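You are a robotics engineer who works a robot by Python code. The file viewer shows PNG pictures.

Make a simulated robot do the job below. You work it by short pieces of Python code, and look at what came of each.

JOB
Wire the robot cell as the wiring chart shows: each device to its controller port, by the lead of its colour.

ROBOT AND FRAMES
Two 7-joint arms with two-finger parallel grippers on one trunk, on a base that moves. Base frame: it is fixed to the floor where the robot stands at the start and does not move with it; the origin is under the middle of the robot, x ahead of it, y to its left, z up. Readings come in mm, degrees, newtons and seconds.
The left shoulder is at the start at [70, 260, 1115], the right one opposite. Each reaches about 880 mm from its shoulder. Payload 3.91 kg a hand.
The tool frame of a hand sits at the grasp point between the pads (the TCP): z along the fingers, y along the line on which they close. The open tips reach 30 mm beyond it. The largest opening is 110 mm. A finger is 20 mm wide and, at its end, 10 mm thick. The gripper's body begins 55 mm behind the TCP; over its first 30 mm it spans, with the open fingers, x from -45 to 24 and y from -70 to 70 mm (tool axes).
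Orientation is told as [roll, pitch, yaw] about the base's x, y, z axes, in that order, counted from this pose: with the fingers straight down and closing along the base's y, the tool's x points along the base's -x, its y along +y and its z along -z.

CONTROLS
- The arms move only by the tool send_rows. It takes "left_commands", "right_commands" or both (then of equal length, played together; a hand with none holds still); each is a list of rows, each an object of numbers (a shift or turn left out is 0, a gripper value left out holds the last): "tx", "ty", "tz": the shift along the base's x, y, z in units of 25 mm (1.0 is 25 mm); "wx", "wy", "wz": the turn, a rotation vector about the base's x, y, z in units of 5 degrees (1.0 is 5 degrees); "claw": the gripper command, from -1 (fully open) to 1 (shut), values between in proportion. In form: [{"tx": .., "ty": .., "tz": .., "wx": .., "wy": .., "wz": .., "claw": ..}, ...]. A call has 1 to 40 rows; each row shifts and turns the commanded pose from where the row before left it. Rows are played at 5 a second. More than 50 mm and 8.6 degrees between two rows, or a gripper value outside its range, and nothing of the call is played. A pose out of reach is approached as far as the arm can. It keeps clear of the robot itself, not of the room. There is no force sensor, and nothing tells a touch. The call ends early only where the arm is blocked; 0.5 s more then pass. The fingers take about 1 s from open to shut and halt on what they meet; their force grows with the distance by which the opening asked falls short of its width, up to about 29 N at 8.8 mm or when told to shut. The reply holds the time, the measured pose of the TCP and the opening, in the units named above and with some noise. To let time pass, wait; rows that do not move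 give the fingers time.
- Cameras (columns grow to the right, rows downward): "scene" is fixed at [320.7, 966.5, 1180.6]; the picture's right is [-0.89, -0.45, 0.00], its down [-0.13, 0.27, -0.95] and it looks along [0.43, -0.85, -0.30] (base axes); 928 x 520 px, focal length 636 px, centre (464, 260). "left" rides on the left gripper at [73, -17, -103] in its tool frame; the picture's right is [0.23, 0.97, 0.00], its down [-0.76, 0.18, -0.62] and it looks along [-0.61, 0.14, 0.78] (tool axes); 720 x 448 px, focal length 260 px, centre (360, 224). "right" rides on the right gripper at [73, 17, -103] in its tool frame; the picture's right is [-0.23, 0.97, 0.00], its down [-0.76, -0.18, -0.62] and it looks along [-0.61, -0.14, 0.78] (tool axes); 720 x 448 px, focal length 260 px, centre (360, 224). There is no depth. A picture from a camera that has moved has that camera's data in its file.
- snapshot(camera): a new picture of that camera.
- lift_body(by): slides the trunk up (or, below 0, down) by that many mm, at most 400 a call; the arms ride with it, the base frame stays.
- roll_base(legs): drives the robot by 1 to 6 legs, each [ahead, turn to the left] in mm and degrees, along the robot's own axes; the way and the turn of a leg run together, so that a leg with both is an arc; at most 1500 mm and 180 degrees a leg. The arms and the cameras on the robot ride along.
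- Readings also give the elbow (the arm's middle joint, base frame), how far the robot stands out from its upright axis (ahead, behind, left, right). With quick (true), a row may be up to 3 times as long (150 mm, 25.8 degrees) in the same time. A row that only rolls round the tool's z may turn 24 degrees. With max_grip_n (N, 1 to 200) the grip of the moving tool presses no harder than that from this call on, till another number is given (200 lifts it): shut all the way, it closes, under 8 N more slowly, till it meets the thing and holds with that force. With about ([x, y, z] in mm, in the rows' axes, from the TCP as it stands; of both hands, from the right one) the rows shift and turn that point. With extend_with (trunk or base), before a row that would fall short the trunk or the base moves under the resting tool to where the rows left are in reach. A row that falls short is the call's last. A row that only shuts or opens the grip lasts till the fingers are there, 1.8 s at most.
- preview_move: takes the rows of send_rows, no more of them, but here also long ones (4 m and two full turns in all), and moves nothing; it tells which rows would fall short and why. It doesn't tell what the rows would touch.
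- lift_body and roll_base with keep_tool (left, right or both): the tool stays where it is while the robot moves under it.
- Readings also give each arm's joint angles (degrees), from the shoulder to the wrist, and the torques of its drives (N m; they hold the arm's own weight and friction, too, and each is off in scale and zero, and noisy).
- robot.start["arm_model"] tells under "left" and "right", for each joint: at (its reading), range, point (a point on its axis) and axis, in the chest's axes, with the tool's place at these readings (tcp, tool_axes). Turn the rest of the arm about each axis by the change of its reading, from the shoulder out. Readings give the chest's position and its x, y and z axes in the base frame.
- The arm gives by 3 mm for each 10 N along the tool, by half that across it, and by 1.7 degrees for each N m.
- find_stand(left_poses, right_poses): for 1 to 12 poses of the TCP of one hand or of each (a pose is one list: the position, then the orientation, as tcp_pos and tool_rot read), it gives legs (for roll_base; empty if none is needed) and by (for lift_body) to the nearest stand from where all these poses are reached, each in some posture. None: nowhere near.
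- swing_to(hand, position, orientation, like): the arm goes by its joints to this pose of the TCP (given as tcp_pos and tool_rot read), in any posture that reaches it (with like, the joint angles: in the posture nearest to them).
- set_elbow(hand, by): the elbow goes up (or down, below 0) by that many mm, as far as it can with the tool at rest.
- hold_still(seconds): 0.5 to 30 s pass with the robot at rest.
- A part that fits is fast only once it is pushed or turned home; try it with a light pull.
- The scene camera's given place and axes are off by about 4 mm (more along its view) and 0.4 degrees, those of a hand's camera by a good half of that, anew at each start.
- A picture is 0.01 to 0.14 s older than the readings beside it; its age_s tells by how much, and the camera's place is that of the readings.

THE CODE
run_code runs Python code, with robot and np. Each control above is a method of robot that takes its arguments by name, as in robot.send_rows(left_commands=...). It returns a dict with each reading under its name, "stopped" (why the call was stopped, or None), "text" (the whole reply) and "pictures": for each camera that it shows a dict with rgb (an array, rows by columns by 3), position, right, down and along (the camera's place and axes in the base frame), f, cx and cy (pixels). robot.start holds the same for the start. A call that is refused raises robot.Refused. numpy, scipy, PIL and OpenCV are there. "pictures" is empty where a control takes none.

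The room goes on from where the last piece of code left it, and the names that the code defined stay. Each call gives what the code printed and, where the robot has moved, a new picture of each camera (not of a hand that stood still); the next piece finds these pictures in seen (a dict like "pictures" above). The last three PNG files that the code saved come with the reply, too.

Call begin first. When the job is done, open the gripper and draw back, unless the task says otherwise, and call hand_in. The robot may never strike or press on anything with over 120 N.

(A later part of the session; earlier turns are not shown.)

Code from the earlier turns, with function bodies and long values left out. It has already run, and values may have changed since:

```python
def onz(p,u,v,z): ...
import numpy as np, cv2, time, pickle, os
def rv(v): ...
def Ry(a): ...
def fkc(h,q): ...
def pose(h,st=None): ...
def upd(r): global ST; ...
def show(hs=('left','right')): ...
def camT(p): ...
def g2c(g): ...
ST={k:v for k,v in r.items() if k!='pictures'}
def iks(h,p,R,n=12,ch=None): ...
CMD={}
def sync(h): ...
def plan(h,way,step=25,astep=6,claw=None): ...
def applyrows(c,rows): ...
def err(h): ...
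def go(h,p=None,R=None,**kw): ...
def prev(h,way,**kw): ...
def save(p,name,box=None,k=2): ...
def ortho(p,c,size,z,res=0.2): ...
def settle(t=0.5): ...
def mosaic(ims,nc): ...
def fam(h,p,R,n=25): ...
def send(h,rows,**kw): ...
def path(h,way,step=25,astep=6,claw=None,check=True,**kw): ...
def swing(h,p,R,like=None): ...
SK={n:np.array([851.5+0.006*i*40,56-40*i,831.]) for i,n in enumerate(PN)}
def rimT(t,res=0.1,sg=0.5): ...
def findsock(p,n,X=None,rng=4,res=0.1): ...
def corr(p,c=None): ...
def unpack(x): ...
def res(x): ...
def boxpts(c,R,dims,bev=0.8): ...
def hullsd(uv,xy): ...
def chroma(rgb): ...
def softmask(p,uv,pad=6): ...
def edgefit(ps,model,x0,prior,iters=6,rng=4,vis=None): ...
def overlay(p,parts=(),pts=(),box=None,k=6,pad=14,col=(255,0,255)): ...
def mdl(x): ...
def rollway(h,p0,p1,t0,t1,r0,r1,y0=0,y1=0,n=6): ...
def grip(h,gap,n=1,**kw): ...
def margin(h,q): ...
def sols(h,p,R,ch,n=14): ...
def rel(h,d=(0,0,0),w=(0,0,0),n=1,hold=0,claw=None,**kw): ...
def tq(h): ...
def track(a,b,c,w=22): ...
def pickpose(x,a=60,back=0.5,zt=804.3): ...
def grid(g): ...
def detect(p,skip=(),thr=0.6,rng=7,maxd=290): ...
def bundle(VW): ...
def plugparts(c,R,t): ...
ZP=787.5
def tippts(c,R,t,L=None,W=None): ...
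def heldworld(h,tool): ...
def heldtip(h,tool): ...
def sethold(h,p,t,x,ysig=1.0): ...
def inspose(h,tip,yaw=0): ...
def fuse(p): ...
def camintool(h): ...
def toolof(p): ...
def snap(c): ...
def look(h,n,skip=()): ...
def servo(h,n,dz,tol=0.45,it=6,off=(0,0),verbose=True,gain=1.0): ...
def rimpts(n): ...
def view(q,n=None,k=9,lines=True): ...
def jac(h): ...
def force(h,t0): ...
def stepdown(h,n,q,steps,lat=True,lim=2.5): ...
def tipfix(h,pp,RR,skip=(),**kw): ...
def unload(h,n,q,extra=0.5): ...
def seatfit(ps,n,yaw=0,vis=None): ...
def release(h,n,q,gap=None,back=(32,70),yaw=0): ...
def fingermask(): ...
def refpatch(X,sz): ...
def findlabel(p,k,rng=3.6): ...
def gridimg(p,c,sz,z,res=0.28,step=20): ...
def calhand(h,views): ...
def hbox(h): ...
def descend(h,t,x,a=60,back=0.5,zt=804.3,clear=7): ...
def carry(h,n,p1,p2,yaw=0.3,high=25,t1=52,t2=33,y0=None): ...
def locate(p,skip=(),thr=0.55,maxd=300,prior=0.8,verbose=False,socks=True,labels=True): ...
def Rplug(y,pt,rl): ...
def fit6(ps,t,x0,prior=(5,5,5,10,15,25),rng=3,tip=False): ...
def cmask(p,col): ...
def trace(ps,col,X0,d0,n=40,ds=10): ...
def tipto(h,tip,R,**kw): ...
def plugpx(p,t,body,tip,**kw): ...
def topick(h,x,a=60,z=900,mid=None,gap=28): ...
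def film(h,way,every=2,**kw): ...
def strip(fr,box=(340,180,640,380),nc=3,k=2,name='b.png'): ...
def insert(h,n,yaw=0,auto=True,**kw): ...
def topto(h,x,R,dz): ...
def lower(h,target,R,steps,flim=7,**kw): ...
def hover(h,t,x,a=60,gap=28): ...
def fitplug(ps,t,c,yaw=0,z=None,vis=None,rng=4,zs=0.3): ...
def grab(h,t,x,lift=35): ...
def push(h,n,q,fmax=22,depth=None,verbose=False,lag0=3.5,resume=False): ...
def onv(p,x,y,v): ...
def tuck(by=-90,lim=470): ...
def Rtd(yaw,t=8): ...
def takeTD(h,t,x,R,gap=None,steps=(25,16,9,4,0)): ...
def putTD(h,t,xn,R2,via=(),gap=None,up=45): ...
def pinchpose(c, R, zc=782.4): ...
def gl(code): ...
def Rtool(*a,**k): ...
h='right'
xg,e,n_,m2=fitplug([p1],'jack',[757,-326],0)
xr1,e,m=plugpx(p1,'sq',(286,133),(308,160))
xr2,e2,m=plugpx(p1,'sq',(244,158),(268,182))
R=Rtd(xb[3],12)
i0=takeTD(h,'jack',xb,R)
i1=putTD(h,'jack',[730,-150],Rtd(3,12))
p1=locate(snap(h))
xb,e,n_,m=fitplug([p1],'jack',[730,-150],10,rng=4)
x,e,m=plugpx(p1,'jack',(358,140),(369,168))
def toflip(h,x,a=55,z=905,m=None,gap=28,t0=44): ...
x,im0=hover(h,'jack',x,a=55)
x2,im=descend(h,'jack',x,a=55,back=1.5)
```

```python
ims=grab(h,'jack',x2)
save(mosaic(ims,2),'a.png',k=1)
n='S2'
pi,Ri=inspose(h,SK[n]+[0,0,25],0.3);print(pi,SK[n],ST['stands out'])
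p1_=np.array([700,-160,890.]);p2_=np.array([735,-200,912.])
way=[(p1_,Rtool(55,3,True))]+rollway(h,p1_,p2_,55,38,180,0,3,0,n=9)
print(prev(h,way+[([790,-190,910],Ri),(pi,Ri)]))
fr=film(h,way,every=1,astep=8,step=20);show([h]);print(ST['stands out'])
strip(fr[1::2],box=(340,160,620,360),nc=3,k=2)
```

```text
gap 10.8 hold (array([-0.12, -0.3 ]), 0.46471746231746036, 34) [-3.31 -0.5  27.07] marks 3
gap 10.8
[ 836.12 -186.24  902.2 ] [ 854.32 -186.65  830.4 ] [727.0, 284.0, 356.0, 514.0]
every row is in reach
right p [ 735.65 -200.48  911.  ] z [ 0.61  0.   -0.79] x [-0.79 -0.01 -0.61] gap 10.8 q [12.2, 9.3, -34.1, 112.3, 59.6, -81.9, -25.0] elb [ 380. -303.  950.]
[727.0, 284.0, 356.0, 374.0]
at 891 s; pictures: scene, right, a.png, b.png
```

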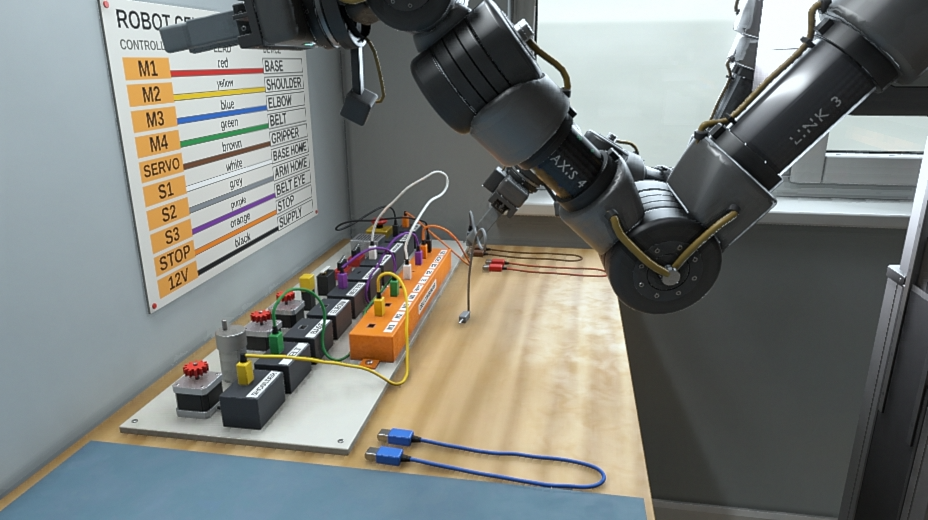

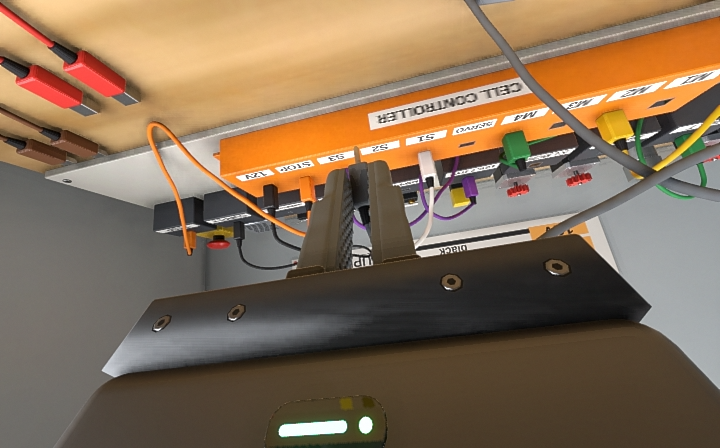

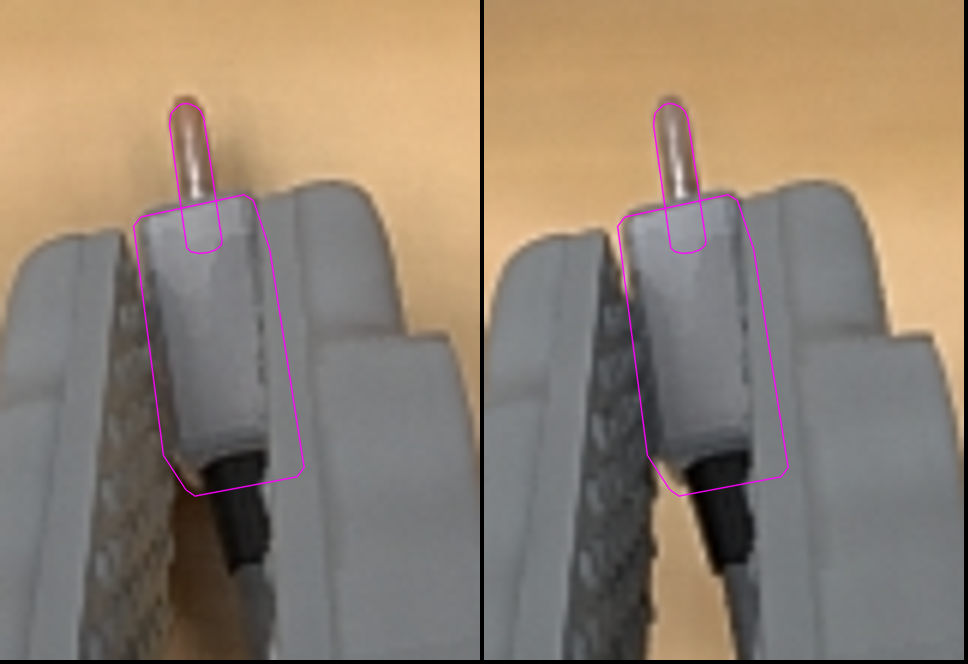

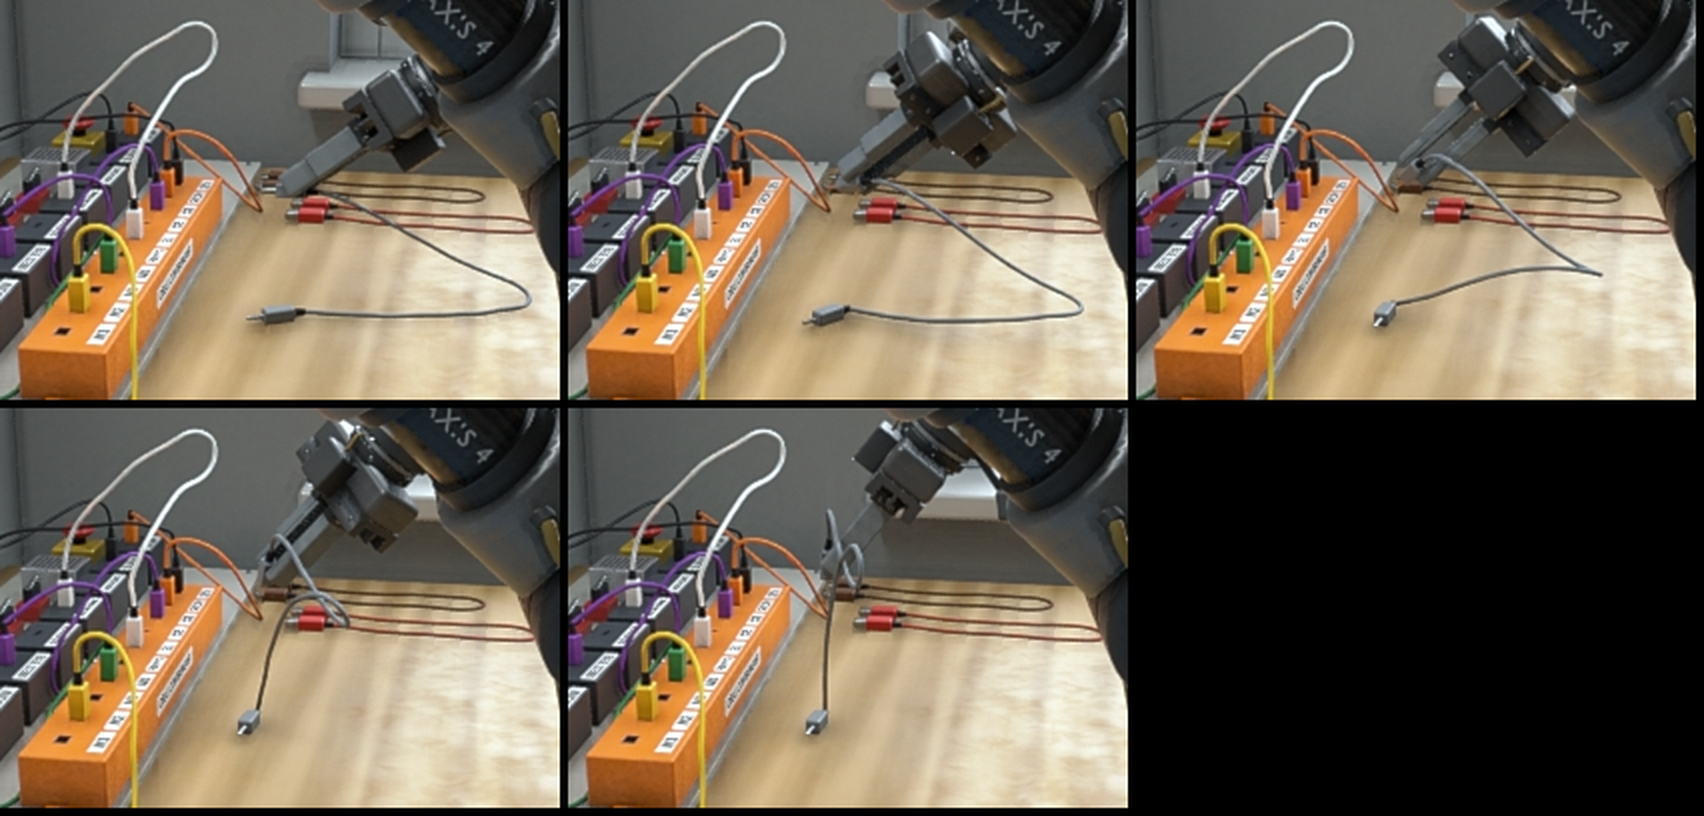

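```python
fr=film(h,[([765,-195,910],Ri),([795,-190,907],Ri),(pi,Ri)],every=1,astep=8,step=20);show([h]);print(ST['stands out'])
strip(fr,box=(340,140,620,360),nc=3,k=2.2)
```

```text
right p [ 836.98 -186.99  902.7 ] z [ 0.58  0.   -0.82] x [-0.82 -0.01 -0.58] gap 10.8 q [21.5, -8.5, -10.9, 90.1, 41.5, -74.0, -32.1] elb [ 441. -197.  979.]
[727.0, 284.0, 356.0, 325.0]
at 897 s; pictures: scene, right, b.png
```

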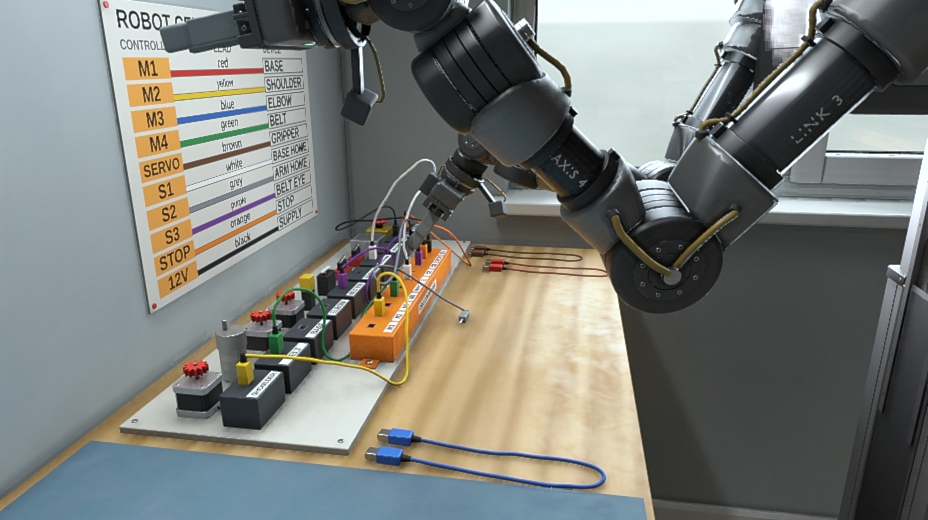

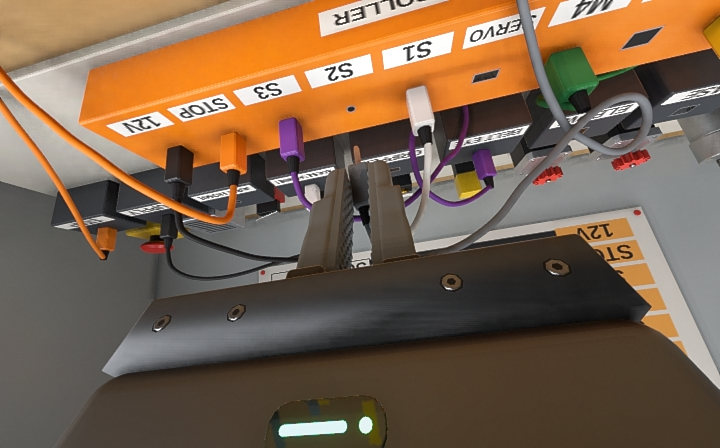

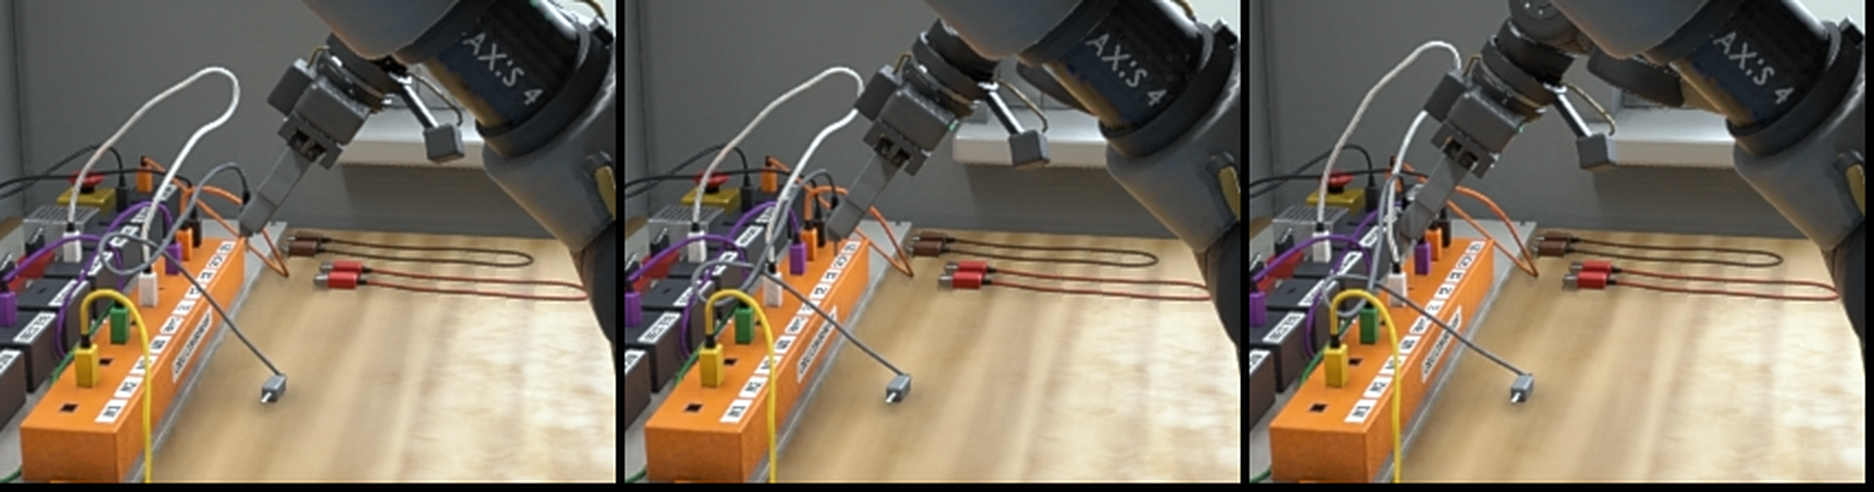

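```python
q,state=insert(h,n);print(state);show([h])
```

```text
above [ 0.06 -0.37  3.71] 17
3.2/2N 1.5/0N -0.2/-0N -0.5/2N -1.6/2N -2.6/3N -3.5/3N -5.7/5N -6.7/5N -7.7/10N -8.1/10N -8.8/11N -12.9/9N -12.9/9N -12.9/9N -12.9/13N -12.9/17N
force limit [ -0.26  -0.26 -12.88] marks 15 F [ -6.    1.6 -17.3]
force limit
right p [ 834.24 -187.74  863.9 ] z [ 0.6  0.  -0.8] x [-0.8  -0.01 -0.6 ] gap 10.8 q [18.0, -8.3, -7.5, 86.4, 26.4, -66.8, -20.3] elb [ 423. -201.  969.]
at 907 s; pictures: scene, right, left, a.png
```

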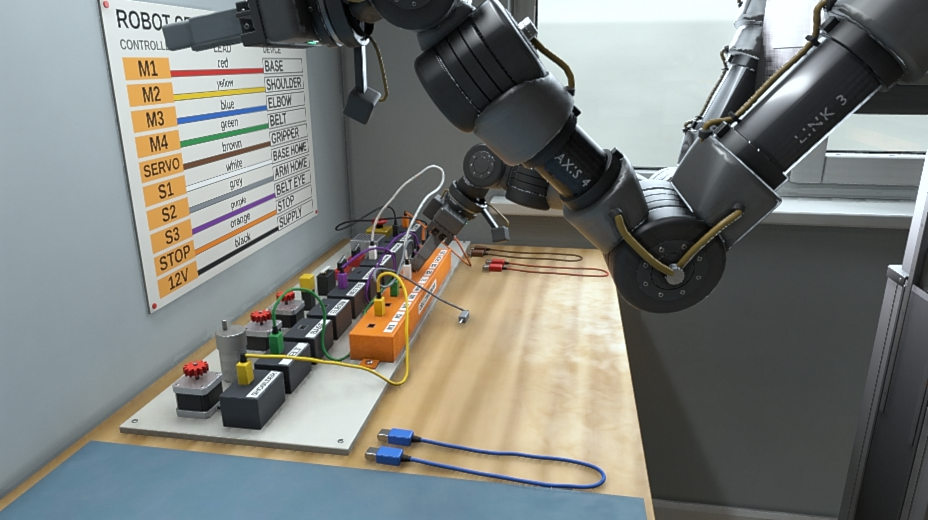

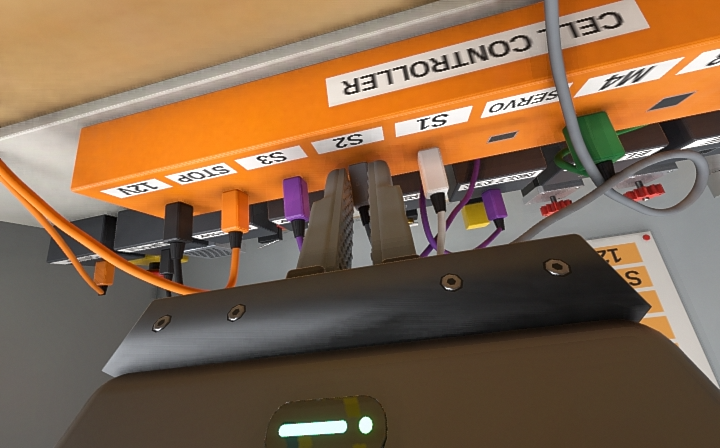

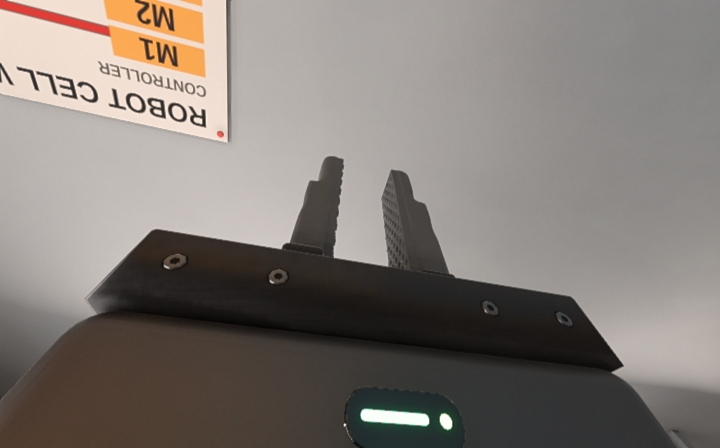

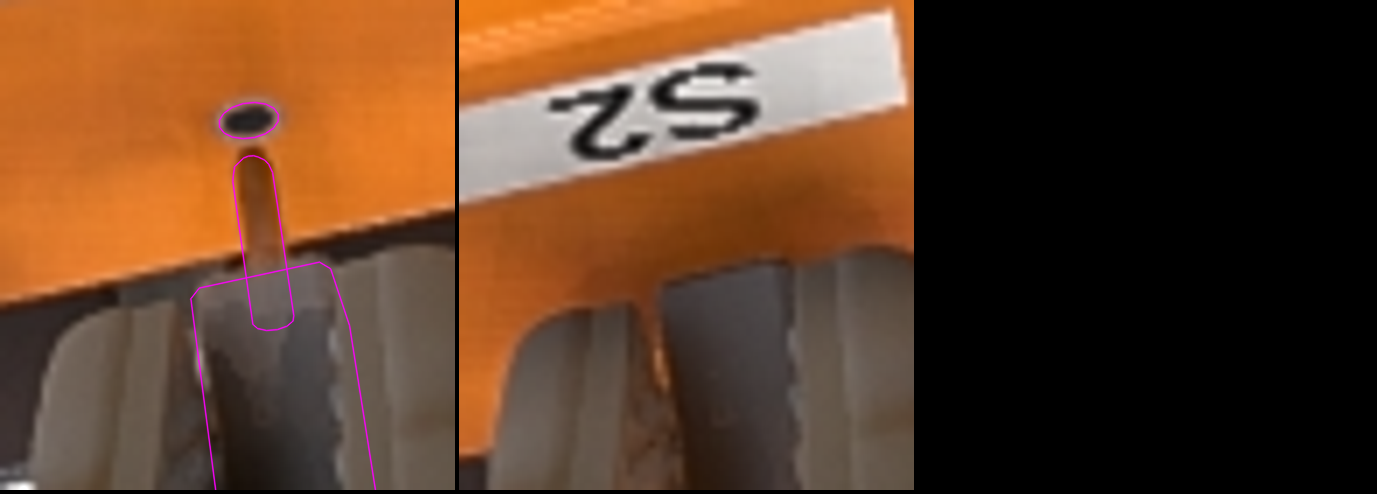

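```python
im=release(h,n,q);save(im,'a.png',k=1);show([h])
```

```text
unloaded [ -0.39  -0.27 -12.93] [-1.3 -1.   2.3]
gap under body [0.26 3.14 0.15] 0.14762283680464305 16
right p [ 776.08 -186.99  951.1 ] z [ 0.58  0.   -0.82] x [-0.82 -0.01 -0.58] gap 21.0 q [21.5, 11.3, -35.6, 108.8, 46.1, -91.4, -9.4] elb [ 438. -316.  972.]
at 911 s; pictures: scene, right, left, a.png
```

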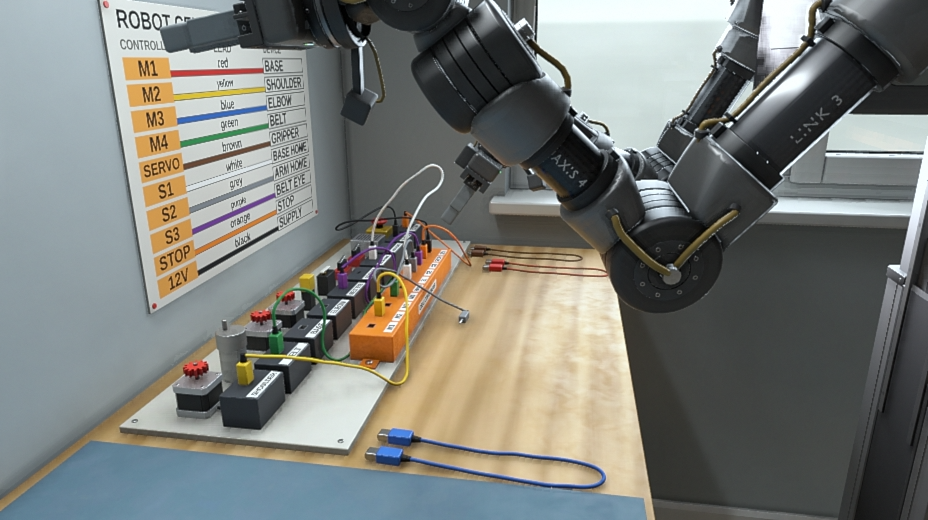

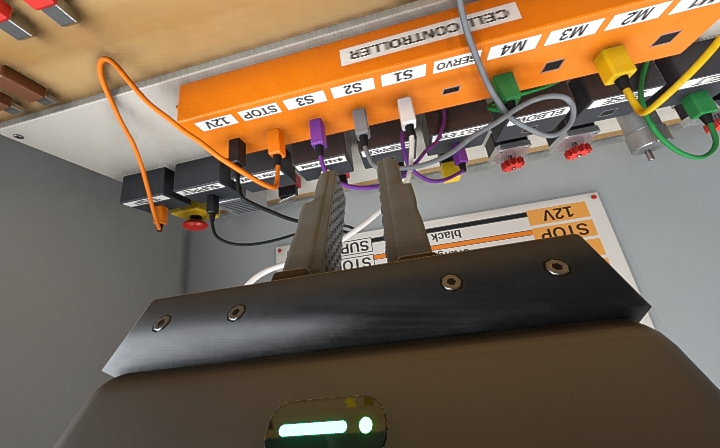

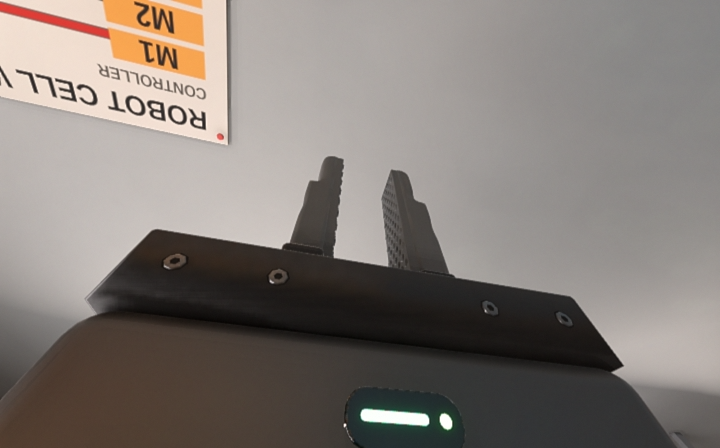

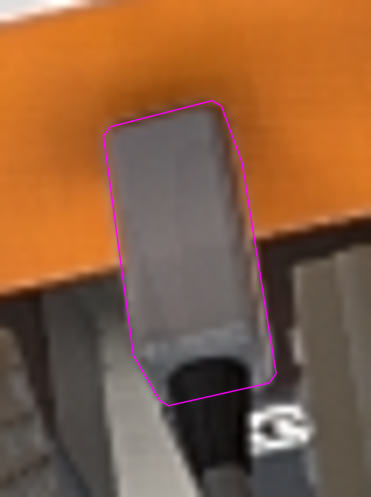

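```python
s=snap('scene');c=onz(s,464,317,ZP);print(c)
x=np.array([c[0],c[1],787.5,65])
R=Rtd(65,10)
way=[([745,-160,935],Rtool(32,15)),([735,-125,900],Ry(-18)@Rtool(0,45)),(topto(h,x,R,70),R)]
print(prev(h,way+[(topto(h,x,R,0),R)]))
fr=film(h,way,every=1,astep=8,step=25,claw=g2c(26));show([h]);print(ST['stands out'])
p1=locate(snap(h),verbose=True);save(p1['rgb'],'a.png',k=2)
```

```text
[ 752.22 -105.36  787.5 ]
every row is in reach
right p [ 745.9  -104.97  884.2 ] z [ 0.17 -0.   -0.99] x [-0.41 -0.91 -0.07] gap 25.9 q [24.1, -0.6, -32.7, 91.7, 27.1, -105.8, -59.3] elb [ 454. -239.  975.]
[727.0, 284.0, 356.0, 326.0]
10 marks [-0.24  0.77  0.    0.02  0.11  0.01] res 0.021078286058738627
at 916 s; pictures: scene, right, a.png
```

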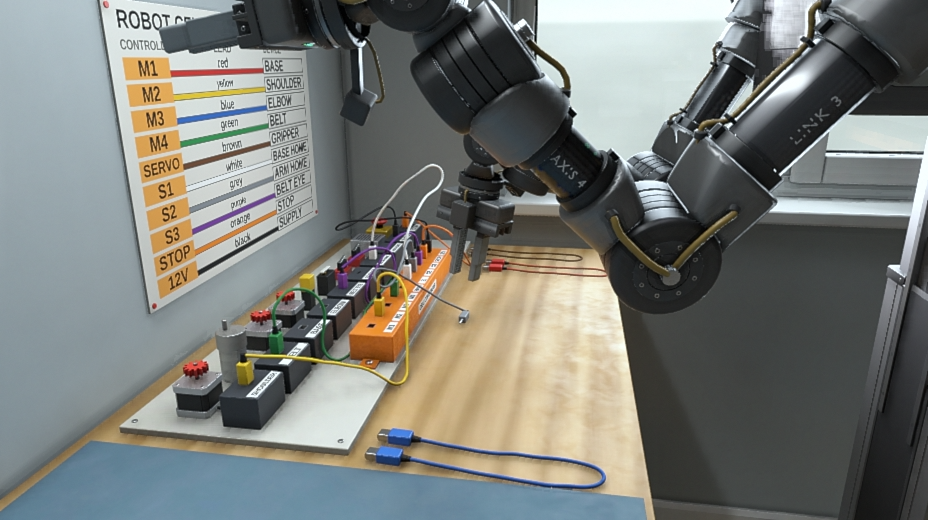

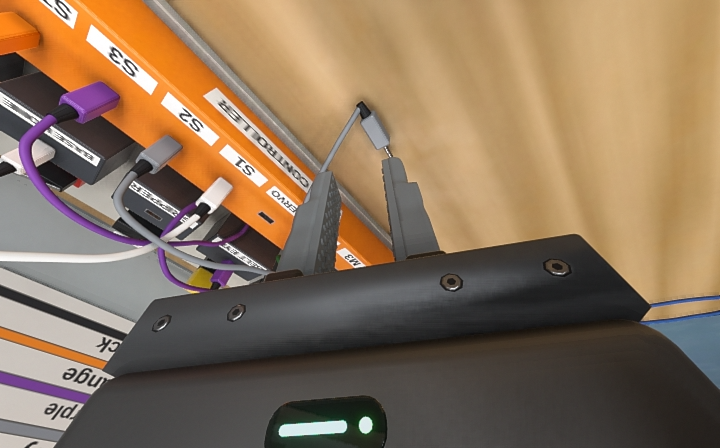

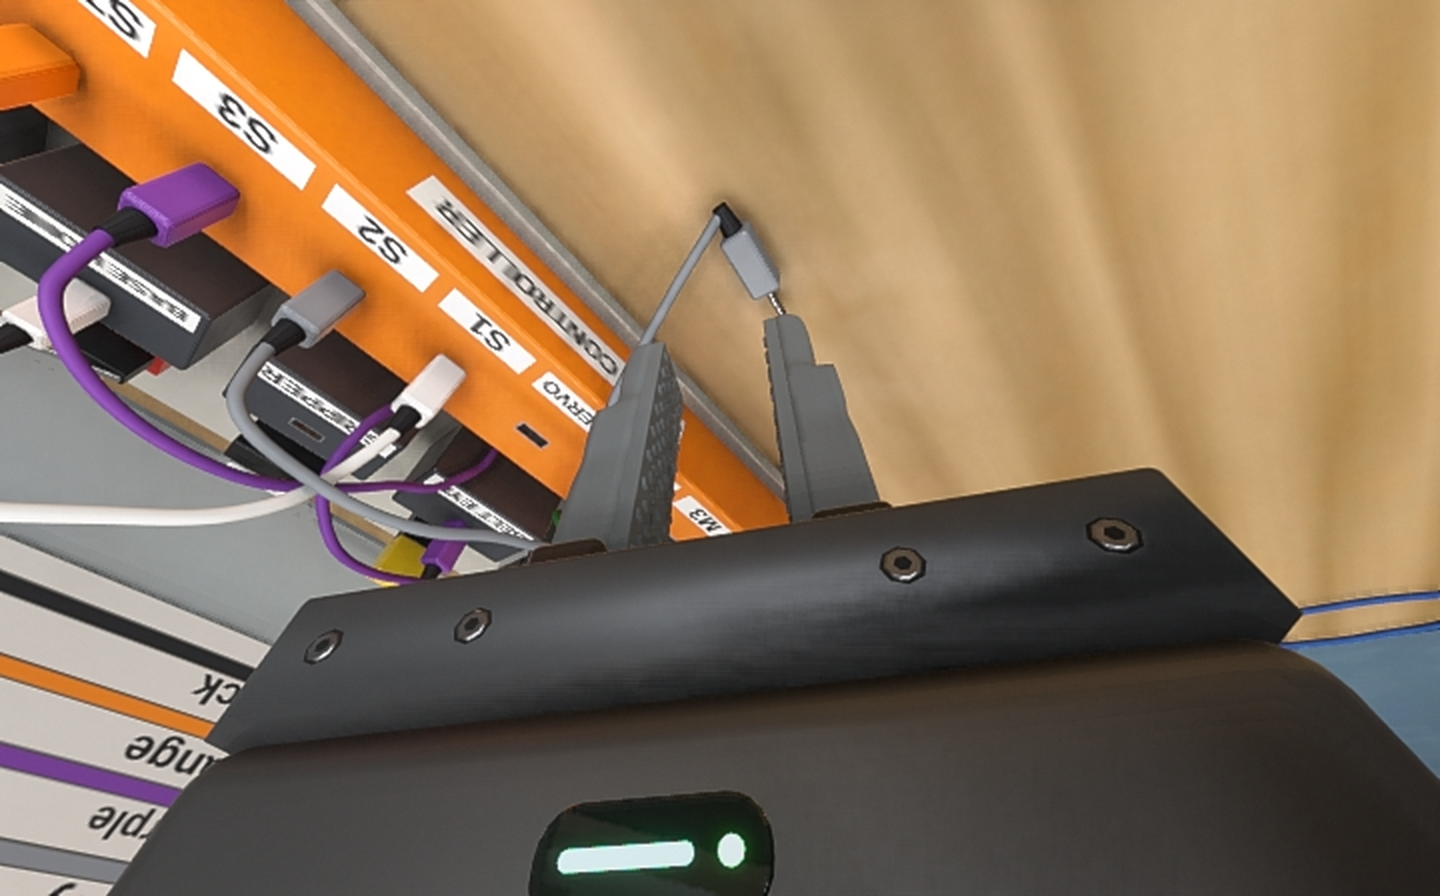

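```python
x,e,m=plugpx(p1,'jack',(375,130),(391,156));print(x,e)
R=Rtd(x[3],10)
path(h,[(topto(h,x,R,35),R)],claw=g2c(22))
p2=locate(snap(h))
x6,e,m=fit6([p1,p2],'jack',[x[0],x[1],787.5,x[3],0,0],prior=(3,3,1,6,5,15),tip=True);print(x6,e)
x,e,n_,m=fitplug([p2],'jack',x[:2],x[3]);print(x,e)
save(overlay(p2,m,box=(260,60,460,220),k=5),'a.png',k=1)
```

```text
[ 749.44 -101.97  787.5    84.23] 0.24996889811543127
[ 749.2  -101.61  786.95   84.49    0.96   -7.41] 0.1908817072620313
[ 749.57 -101.97  787.5    83.39] 0.15465462866522367
at 917 s; pictures: scene, right, a.png
```

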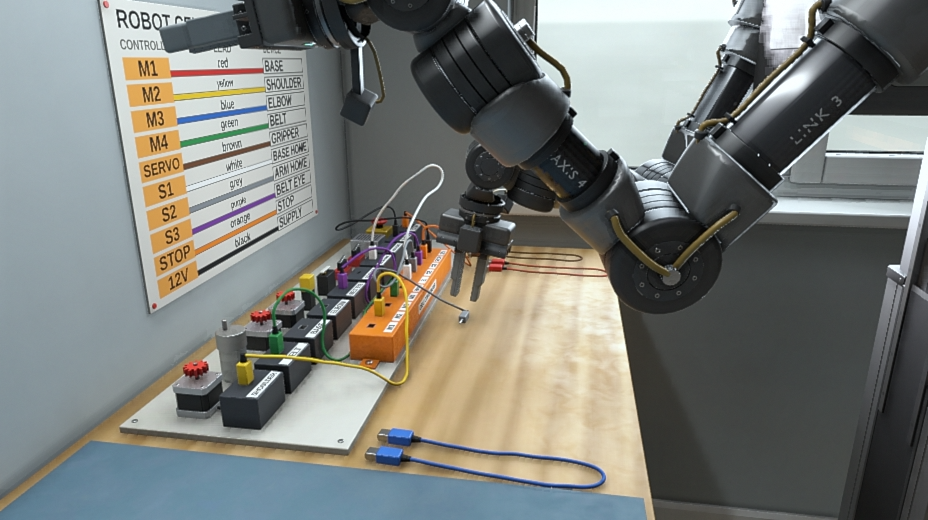

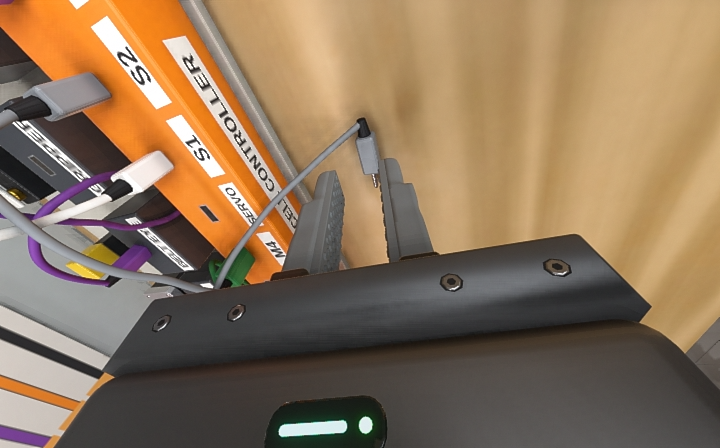

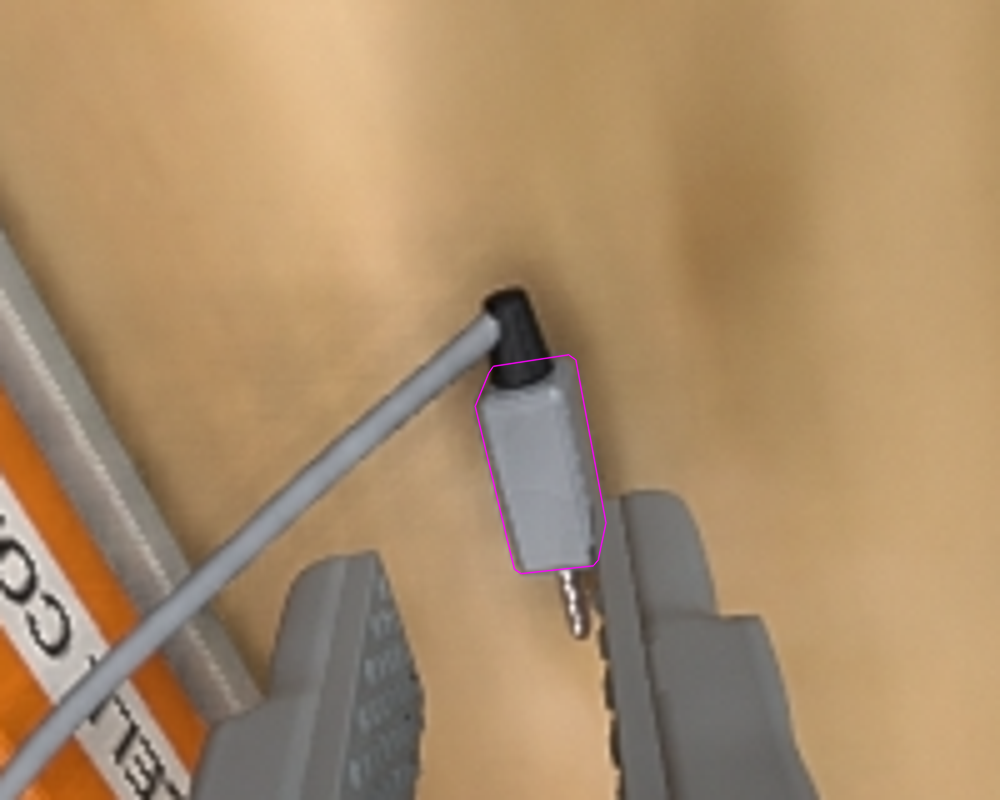

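```python
R=Rtool(8,x[3])
dd=np.array([np.cos(np.radians(x[3])),np.sin(np.radians(x[3]))]);xt=x.copy();xt[:2]+=3*dd
R2=Rtool(8,90)
print(prev(h,[(topto(h,xt,R,30),R),(topto(h,xt,R,0),R),(topto(h,xt,R,70),R),(topto(h,[715,40],R2,60),R2),(topto(h,[715,40],R2,0),R2)]))
path(h,[(topto(h,xt,R,30),R)])
i0=takeTD(h,'jack',xt,R)
fr=film(h,[(topto(h,[735,-90],R,75),R),(topto(h,[715,-30],R2,75),R2),(topto(h,[715,40],R2,50),R2)],every=1,step=15)
strip(fr,box=(340,180,600,380),nc=3,k=2.3)
save(overlay(i0,box=(240,60,480,260),k=3),'a.png',k=1)
```

```text
right hand would fall short: row 5, 13, 14, 15, 16, 17 (row 5: the arm would meet the robot's body; short by 8.0 mm and 0.0 degrees; another posture of the arm reaches the last pose; with extend_with the robot looks for a place from which the rows are in reach)
right p [ 748.84 -103.87  814.  ] z [ 0.02  0.14 -0.99] x [-0.11 -0.98 -0.14] gap 10.9 q [23.2, -10.2, -15.9, 75.0, 34.7, -97.8, -99.4] elb [ 450. -185.  986.]
right hand would fall short: row 3, 5 (row 3: the arm would meet the robot's body; short by 15.0 mm and 0.0 degrees; another posture of the arm reaches the last pose; with extend_with the robot looks for a place from which the rows are in reach)
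Traceback (most recent call last):
  File "code171", line 8, in <module>
    fr=film(h,[(topto(h,[735,-90],R,75),R),(topto(h,[715,-30],R2,75),R2),(topto(h,[715,40],R2,50),R2)],every=1,step=15)
  File "code89", line 8, in film
    path(h,way[i:i+every],**kw);fr.append(snap('scene'))
    ~~~~^^^^^^^^^^^^^^^^^^^^^^^
RuntimeError: preview
at 927 s; pictures: scene, right
```

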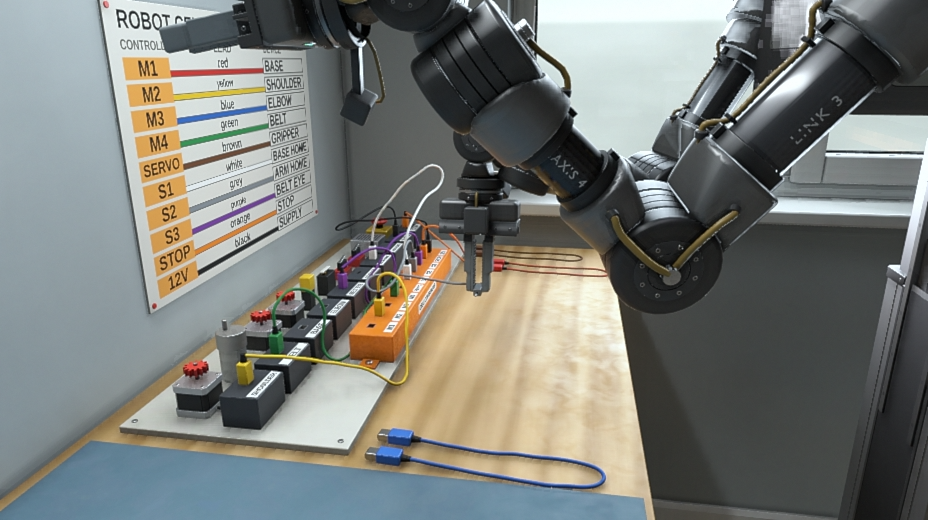

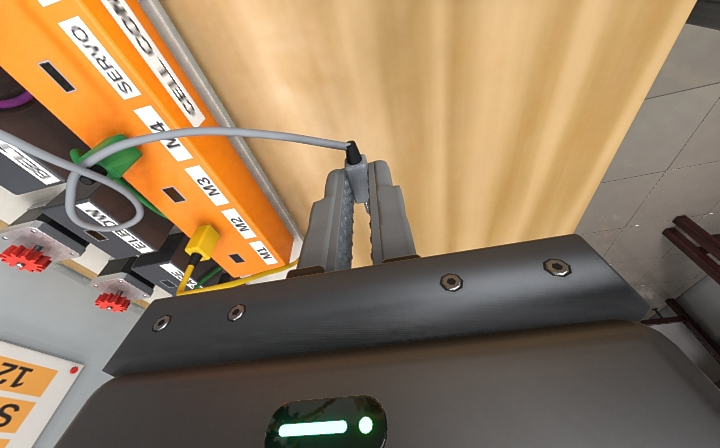

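```python
show([h])
for t_,y_,tg in [(8,90,[715,40]),(8,80,[720,30]),(14,85,[720,30]),(8,100,[720,30]),(18,90,[720,30])]:
    R2=Rtool(t_,y_)
    r=prev(h,[(topto(h,[718,-10],R2,45),R2),(topto(h,tg,R2,20),R2),(topto(h,tg,R2,0),R2)],step=15);print(t_,y_,r[:120])
```

```text
right p [715.85 -31.13 889.5 ] z [-0.    0.13 -0.99] x [-0.01 -0.99 -0.13] gap 10.9 q [25.4, -8.9, -33.0, 86.6, 36.5, -112.4, -89.8] elb [ 461. -184.  989.]
8 90 right hand would fall short: row 2, 5, 6, 7, 8, 9 (row 2: the arm would meet the robot's body; short by 11.0 mm and 0.0 
8 80 right hand would fall short: row 2, 5, 6, 7, 8, 9 (row 2: the arm would meet the robot's body; short by 9.0 mm and 2.0 d
14 85 right hand would fall short: row 1, 2, 3, 6, 7, 8, 9 (row 1: the arm would meet the robot's body; short by 4.0 mm and 1.
8 100 right hand would fall short: row 2, 3, 6, 7, 8, 9 (row 2: the arm would meet the robot's body; short by 11.0 mm and 3.0 
18 90 right hand would fall short: row 1, 2, 3, 6, 7, 8, 9 (row 1: the arm would meet the robot's body; short by 7.0 mm and 2.
at 927 s; pictures: scene
```

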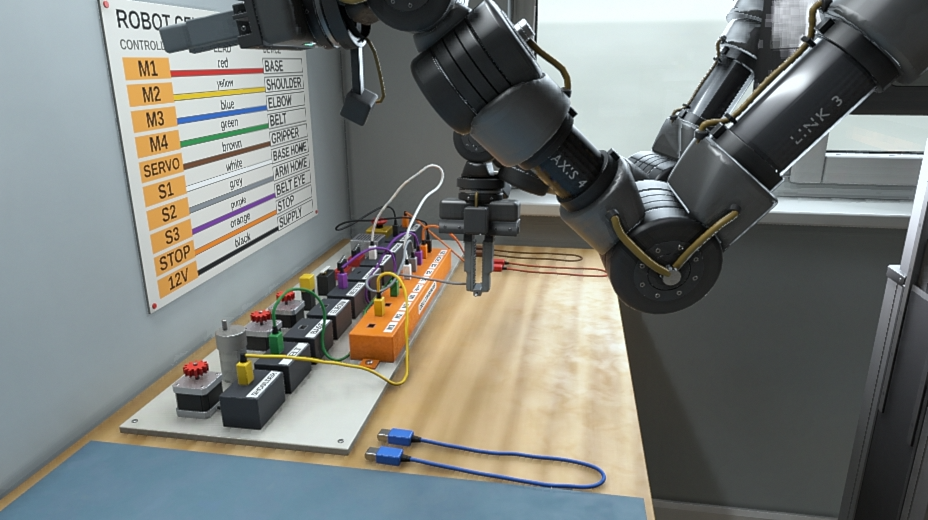

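```python
upd(robot.set_elbow(hand='right',by=70));sync(h);show([h]);print(ST['stands out'])
R2=Rtool(8,90);tg=[718,35]
way=[(topto(h,[718,0],R2,55),R2),(topto(h,tg,R2,30),R2)]
print(prev(h,way+[(topto(h,tg,R2,0),R2)],step=15))
```

```text
right p [716.19 -32.8  889.8 ] z [-0.    0.13 -0.99] x [-0.01 -0.99 -0.13] gap 10.9 q [27.6, -7.3, -38.1, 85.1, 47.8, -113.9, -96.4] elb [ 472. -191.  994.]
[727.0, 284.0, 356.0, 324.0]
right hand would fall short: row 3, 5, 6, 7, 8 (row 3: the arm would meet the robot's body; short by 11.0 mm and 0.0 degrees; another posture of the arm reaches the last pose; with extend_with the robot looks for a place from which the rows are in reach)
at 928 s; pictures: scene
```

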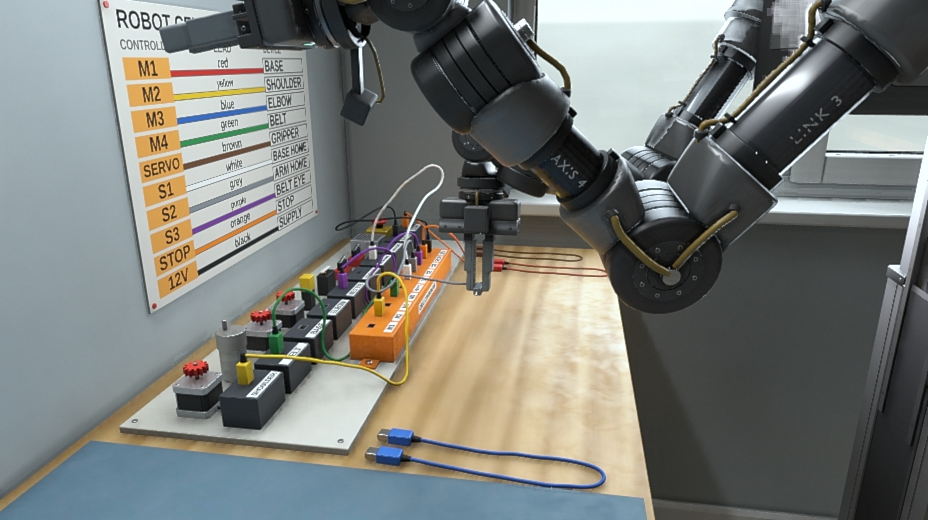

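```python
for t_,y_,tg in [(8,90,[715,0]),(8,90,[715,-10]),(8,90,[725,10]),(2,90,[715,15]),(2,100,[715,15]),(8,75,[715,10]),(8,90,[710,-25])]:
    R2=Rtool(t_,y_)
    r=prev(h,[(topto(h,[716,-28],R2,35),R2),(topto(h,tg,R2,14),R2),(topto(h,tg,R2,0),R2),(topto(h,tg,R2,45),R2)],step=15);print(t_,y_,tg,r[:120])
```

```text
8 90 [715, 0] right hand would fall short: row 3, 4, 5, 6 (row 3: the arm would meet the robot's body; short by 7.0 mm and 0.0 degrees
8 90 [715, -10] right hand would fall short: row 3, 5, 6 (row 3: the arm would meet the robot's body; short by 7.0 mm and 0.0 degrees; a
8 90 [725, 10] right hand would fall short: row 3, 5, 6, 7 (row 3: the arm would meet the robot's body; short by 7.0 mm and 0.0 degrees
2 90 [715, 15] right hand would fall short: row 5, 6, 7, 8 (row 5: the arm would meet the robot's body; short by 11.0 mm and 0.0 degree
2 100 [715, 15] right hand would fall short: row 5, 6, 7, 8 (row 5: the arm would meet the robot's body; short by 11.0 mm and 0.0 degree
8 75 [715, 10] right hand would fall short: row 4, 5, 6, 7 (row 4: the arm would meet the robot's body; short by 14.0 mm and 0.0 degree
8 90 [710, -25] right hand would fall short: row 3, 4, 5, 6 (row 3: the arm would meet the robot's body; short by 7.0 mm and 0.0 degrees
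at 928 s; pictures: scene
```

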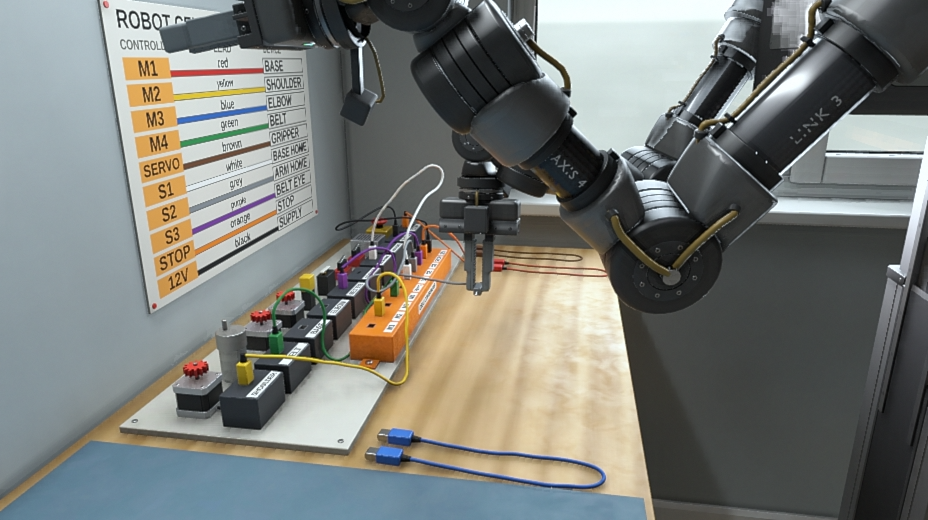

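```python
def creep(h,p,R,step=8,maxn=40,verbose=True):
    for i in range(maxn):
        p0,Rc=CMD[h];dv=np.asarray(p,float)-p0;L_=np.linalg.norm(dv)
        w=rv(R@Rc.T) if False else None
        if L_<0.3: return True
        ok=False
        for f_ in (1,0.5,2,3):
            tgt=p0+dv*min(1,f_*step/L_)
            if prev(h,[(tgt,R)],step=50).startswith('every'):
                path(h,[(tgt,R)],step=50,check=True);ok=True;break
        if not ok: print('stuck at',p0);return False
R2=Rtool(8,90)
print(creep(h,topto(h,[716,-20],R2,35),R2));show([h])
for tg in ([716,0],[716,20],[716,35]):
    print(tg,prev(h,[(topto(h,tg,R2,20),R2),(topto(h,tg,R2,0),R2)],step=15)[:100])
```

```text
True
right p [714.06 -24.95 849.7 ] z [-0.    0.14 -0.99] x [ 0.   -0.99 -0.14] gap 10.9 q [29.1, -10.8, -40.9, 72.5, 71.2, -108.3, -118.1] elb [ 480. -167. 1001.]
[716, 0] right hand would fall short: row 1, 2, 3, 4 (row 1: the arm would meet the robot's body; short by 13
[716, 20] right hand would fall short: row 1, 2, 3, 4, 5 (row 1: the arm would meet the robot's body; short by
[716, 35] right hand would fall short: row 1, 2, 3, 4, 5, 6 (row 1: the arm would meet the robot's body; short
at 932 s; pictures: scene, right
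```

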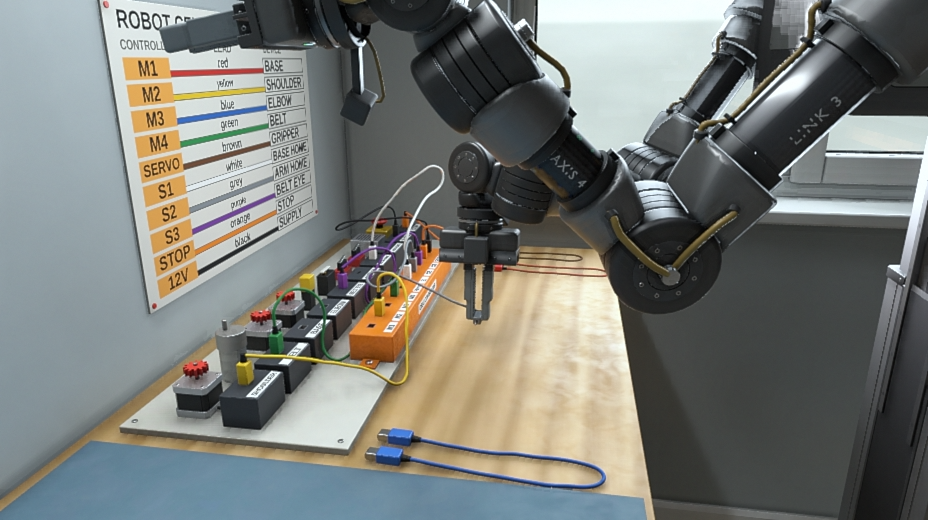

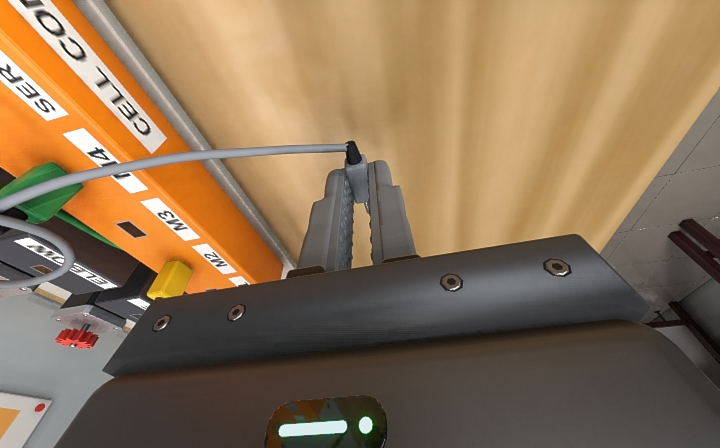

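```python
tg=[716,-20]
print(creep(h,topto(h,tg,R2,10),R2));show([h])
for dz in (6,3,1.2): print(prev(h,[(topto(h,tg,R2,dz),R2)])[:80])
for y_ in (80,70,60,100,110): print(y_,prev(h,[(topto(h,tg,Rtool(8,y_),1.2),Rtool(8,y_))])[:80])
```

```text
["right hand out of reach, approached as far as the arm can: row 1 (row 1: the arm would meet the robot's body; short by 5.0 mm and 0.0 degrees)", "right joints allow a turn about the tool's z of: [50.0, 0.0]"]
right p [714.06 -24.95 849.9 ] z [-0.    0.14 -0.99] x [ 0.   -0.99 -0.14] gap 10.9 q [29.1, -10.8, -40.9, 72.5, 71.2, -108.3, -118.2] elb [ 480. -167. 1001.]
Traceback (most recent call last):
  File "code176", line 3, in <module>
    print(creep(h,topto(h,tg,R2,10),R2));show([h])
          ~~~~~^^^^^^^^^^^^^^^^^^^^^^^^
  File "code175", line 11, in creep
    path(h,[(tgt,R)],step=50,check=True);ok=True;break
    ~~~~^^^^^^^^^^^^^^^^^^^^^^^^^^^^^^^^
RuntimeError: stopped
at 932 s; pictures: scene
```

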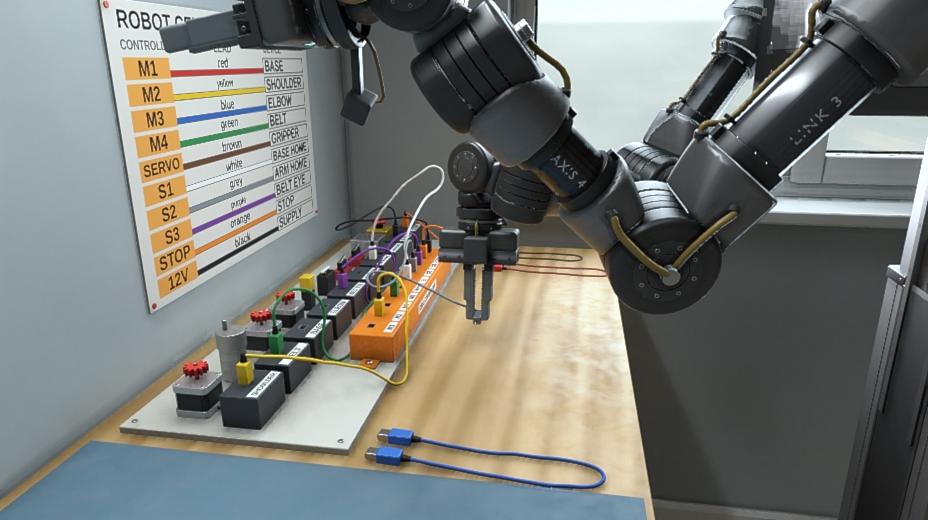

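```python
sync(h)
for y_ in (75,70,62,55):
    R2=Rtool(8,y_);tg=[716,-15]
    r=prev(h,[(topto(h,[714,-20],R2,35),R2),(topto(h,tg,R2,10),R2),(topto(h,tg,R2,0),R2),(topto(h,tg,R2,45),R2)],step=10);print(y_,r[:100])
    if r.startswith('every'): break
```

```text
75 right hand would fall short: row 4, 5, 6, 7 (row 4: the arm would meet the robot's body; short by 8.
70 right hand would fall short: row 5, 6, 7, 8 (row 5: the arm would meet the robot's body; short by 9.
62 right hand would fall short: row 6, 7, 8, 9 (row 6: the arm would meet the robot's body; short by 9.
55 right hand would fall short: row 7, 8, 9, 10 (row 7: the arm would meet the robot's body; short by 7
at 932 s; pictures: scene
```

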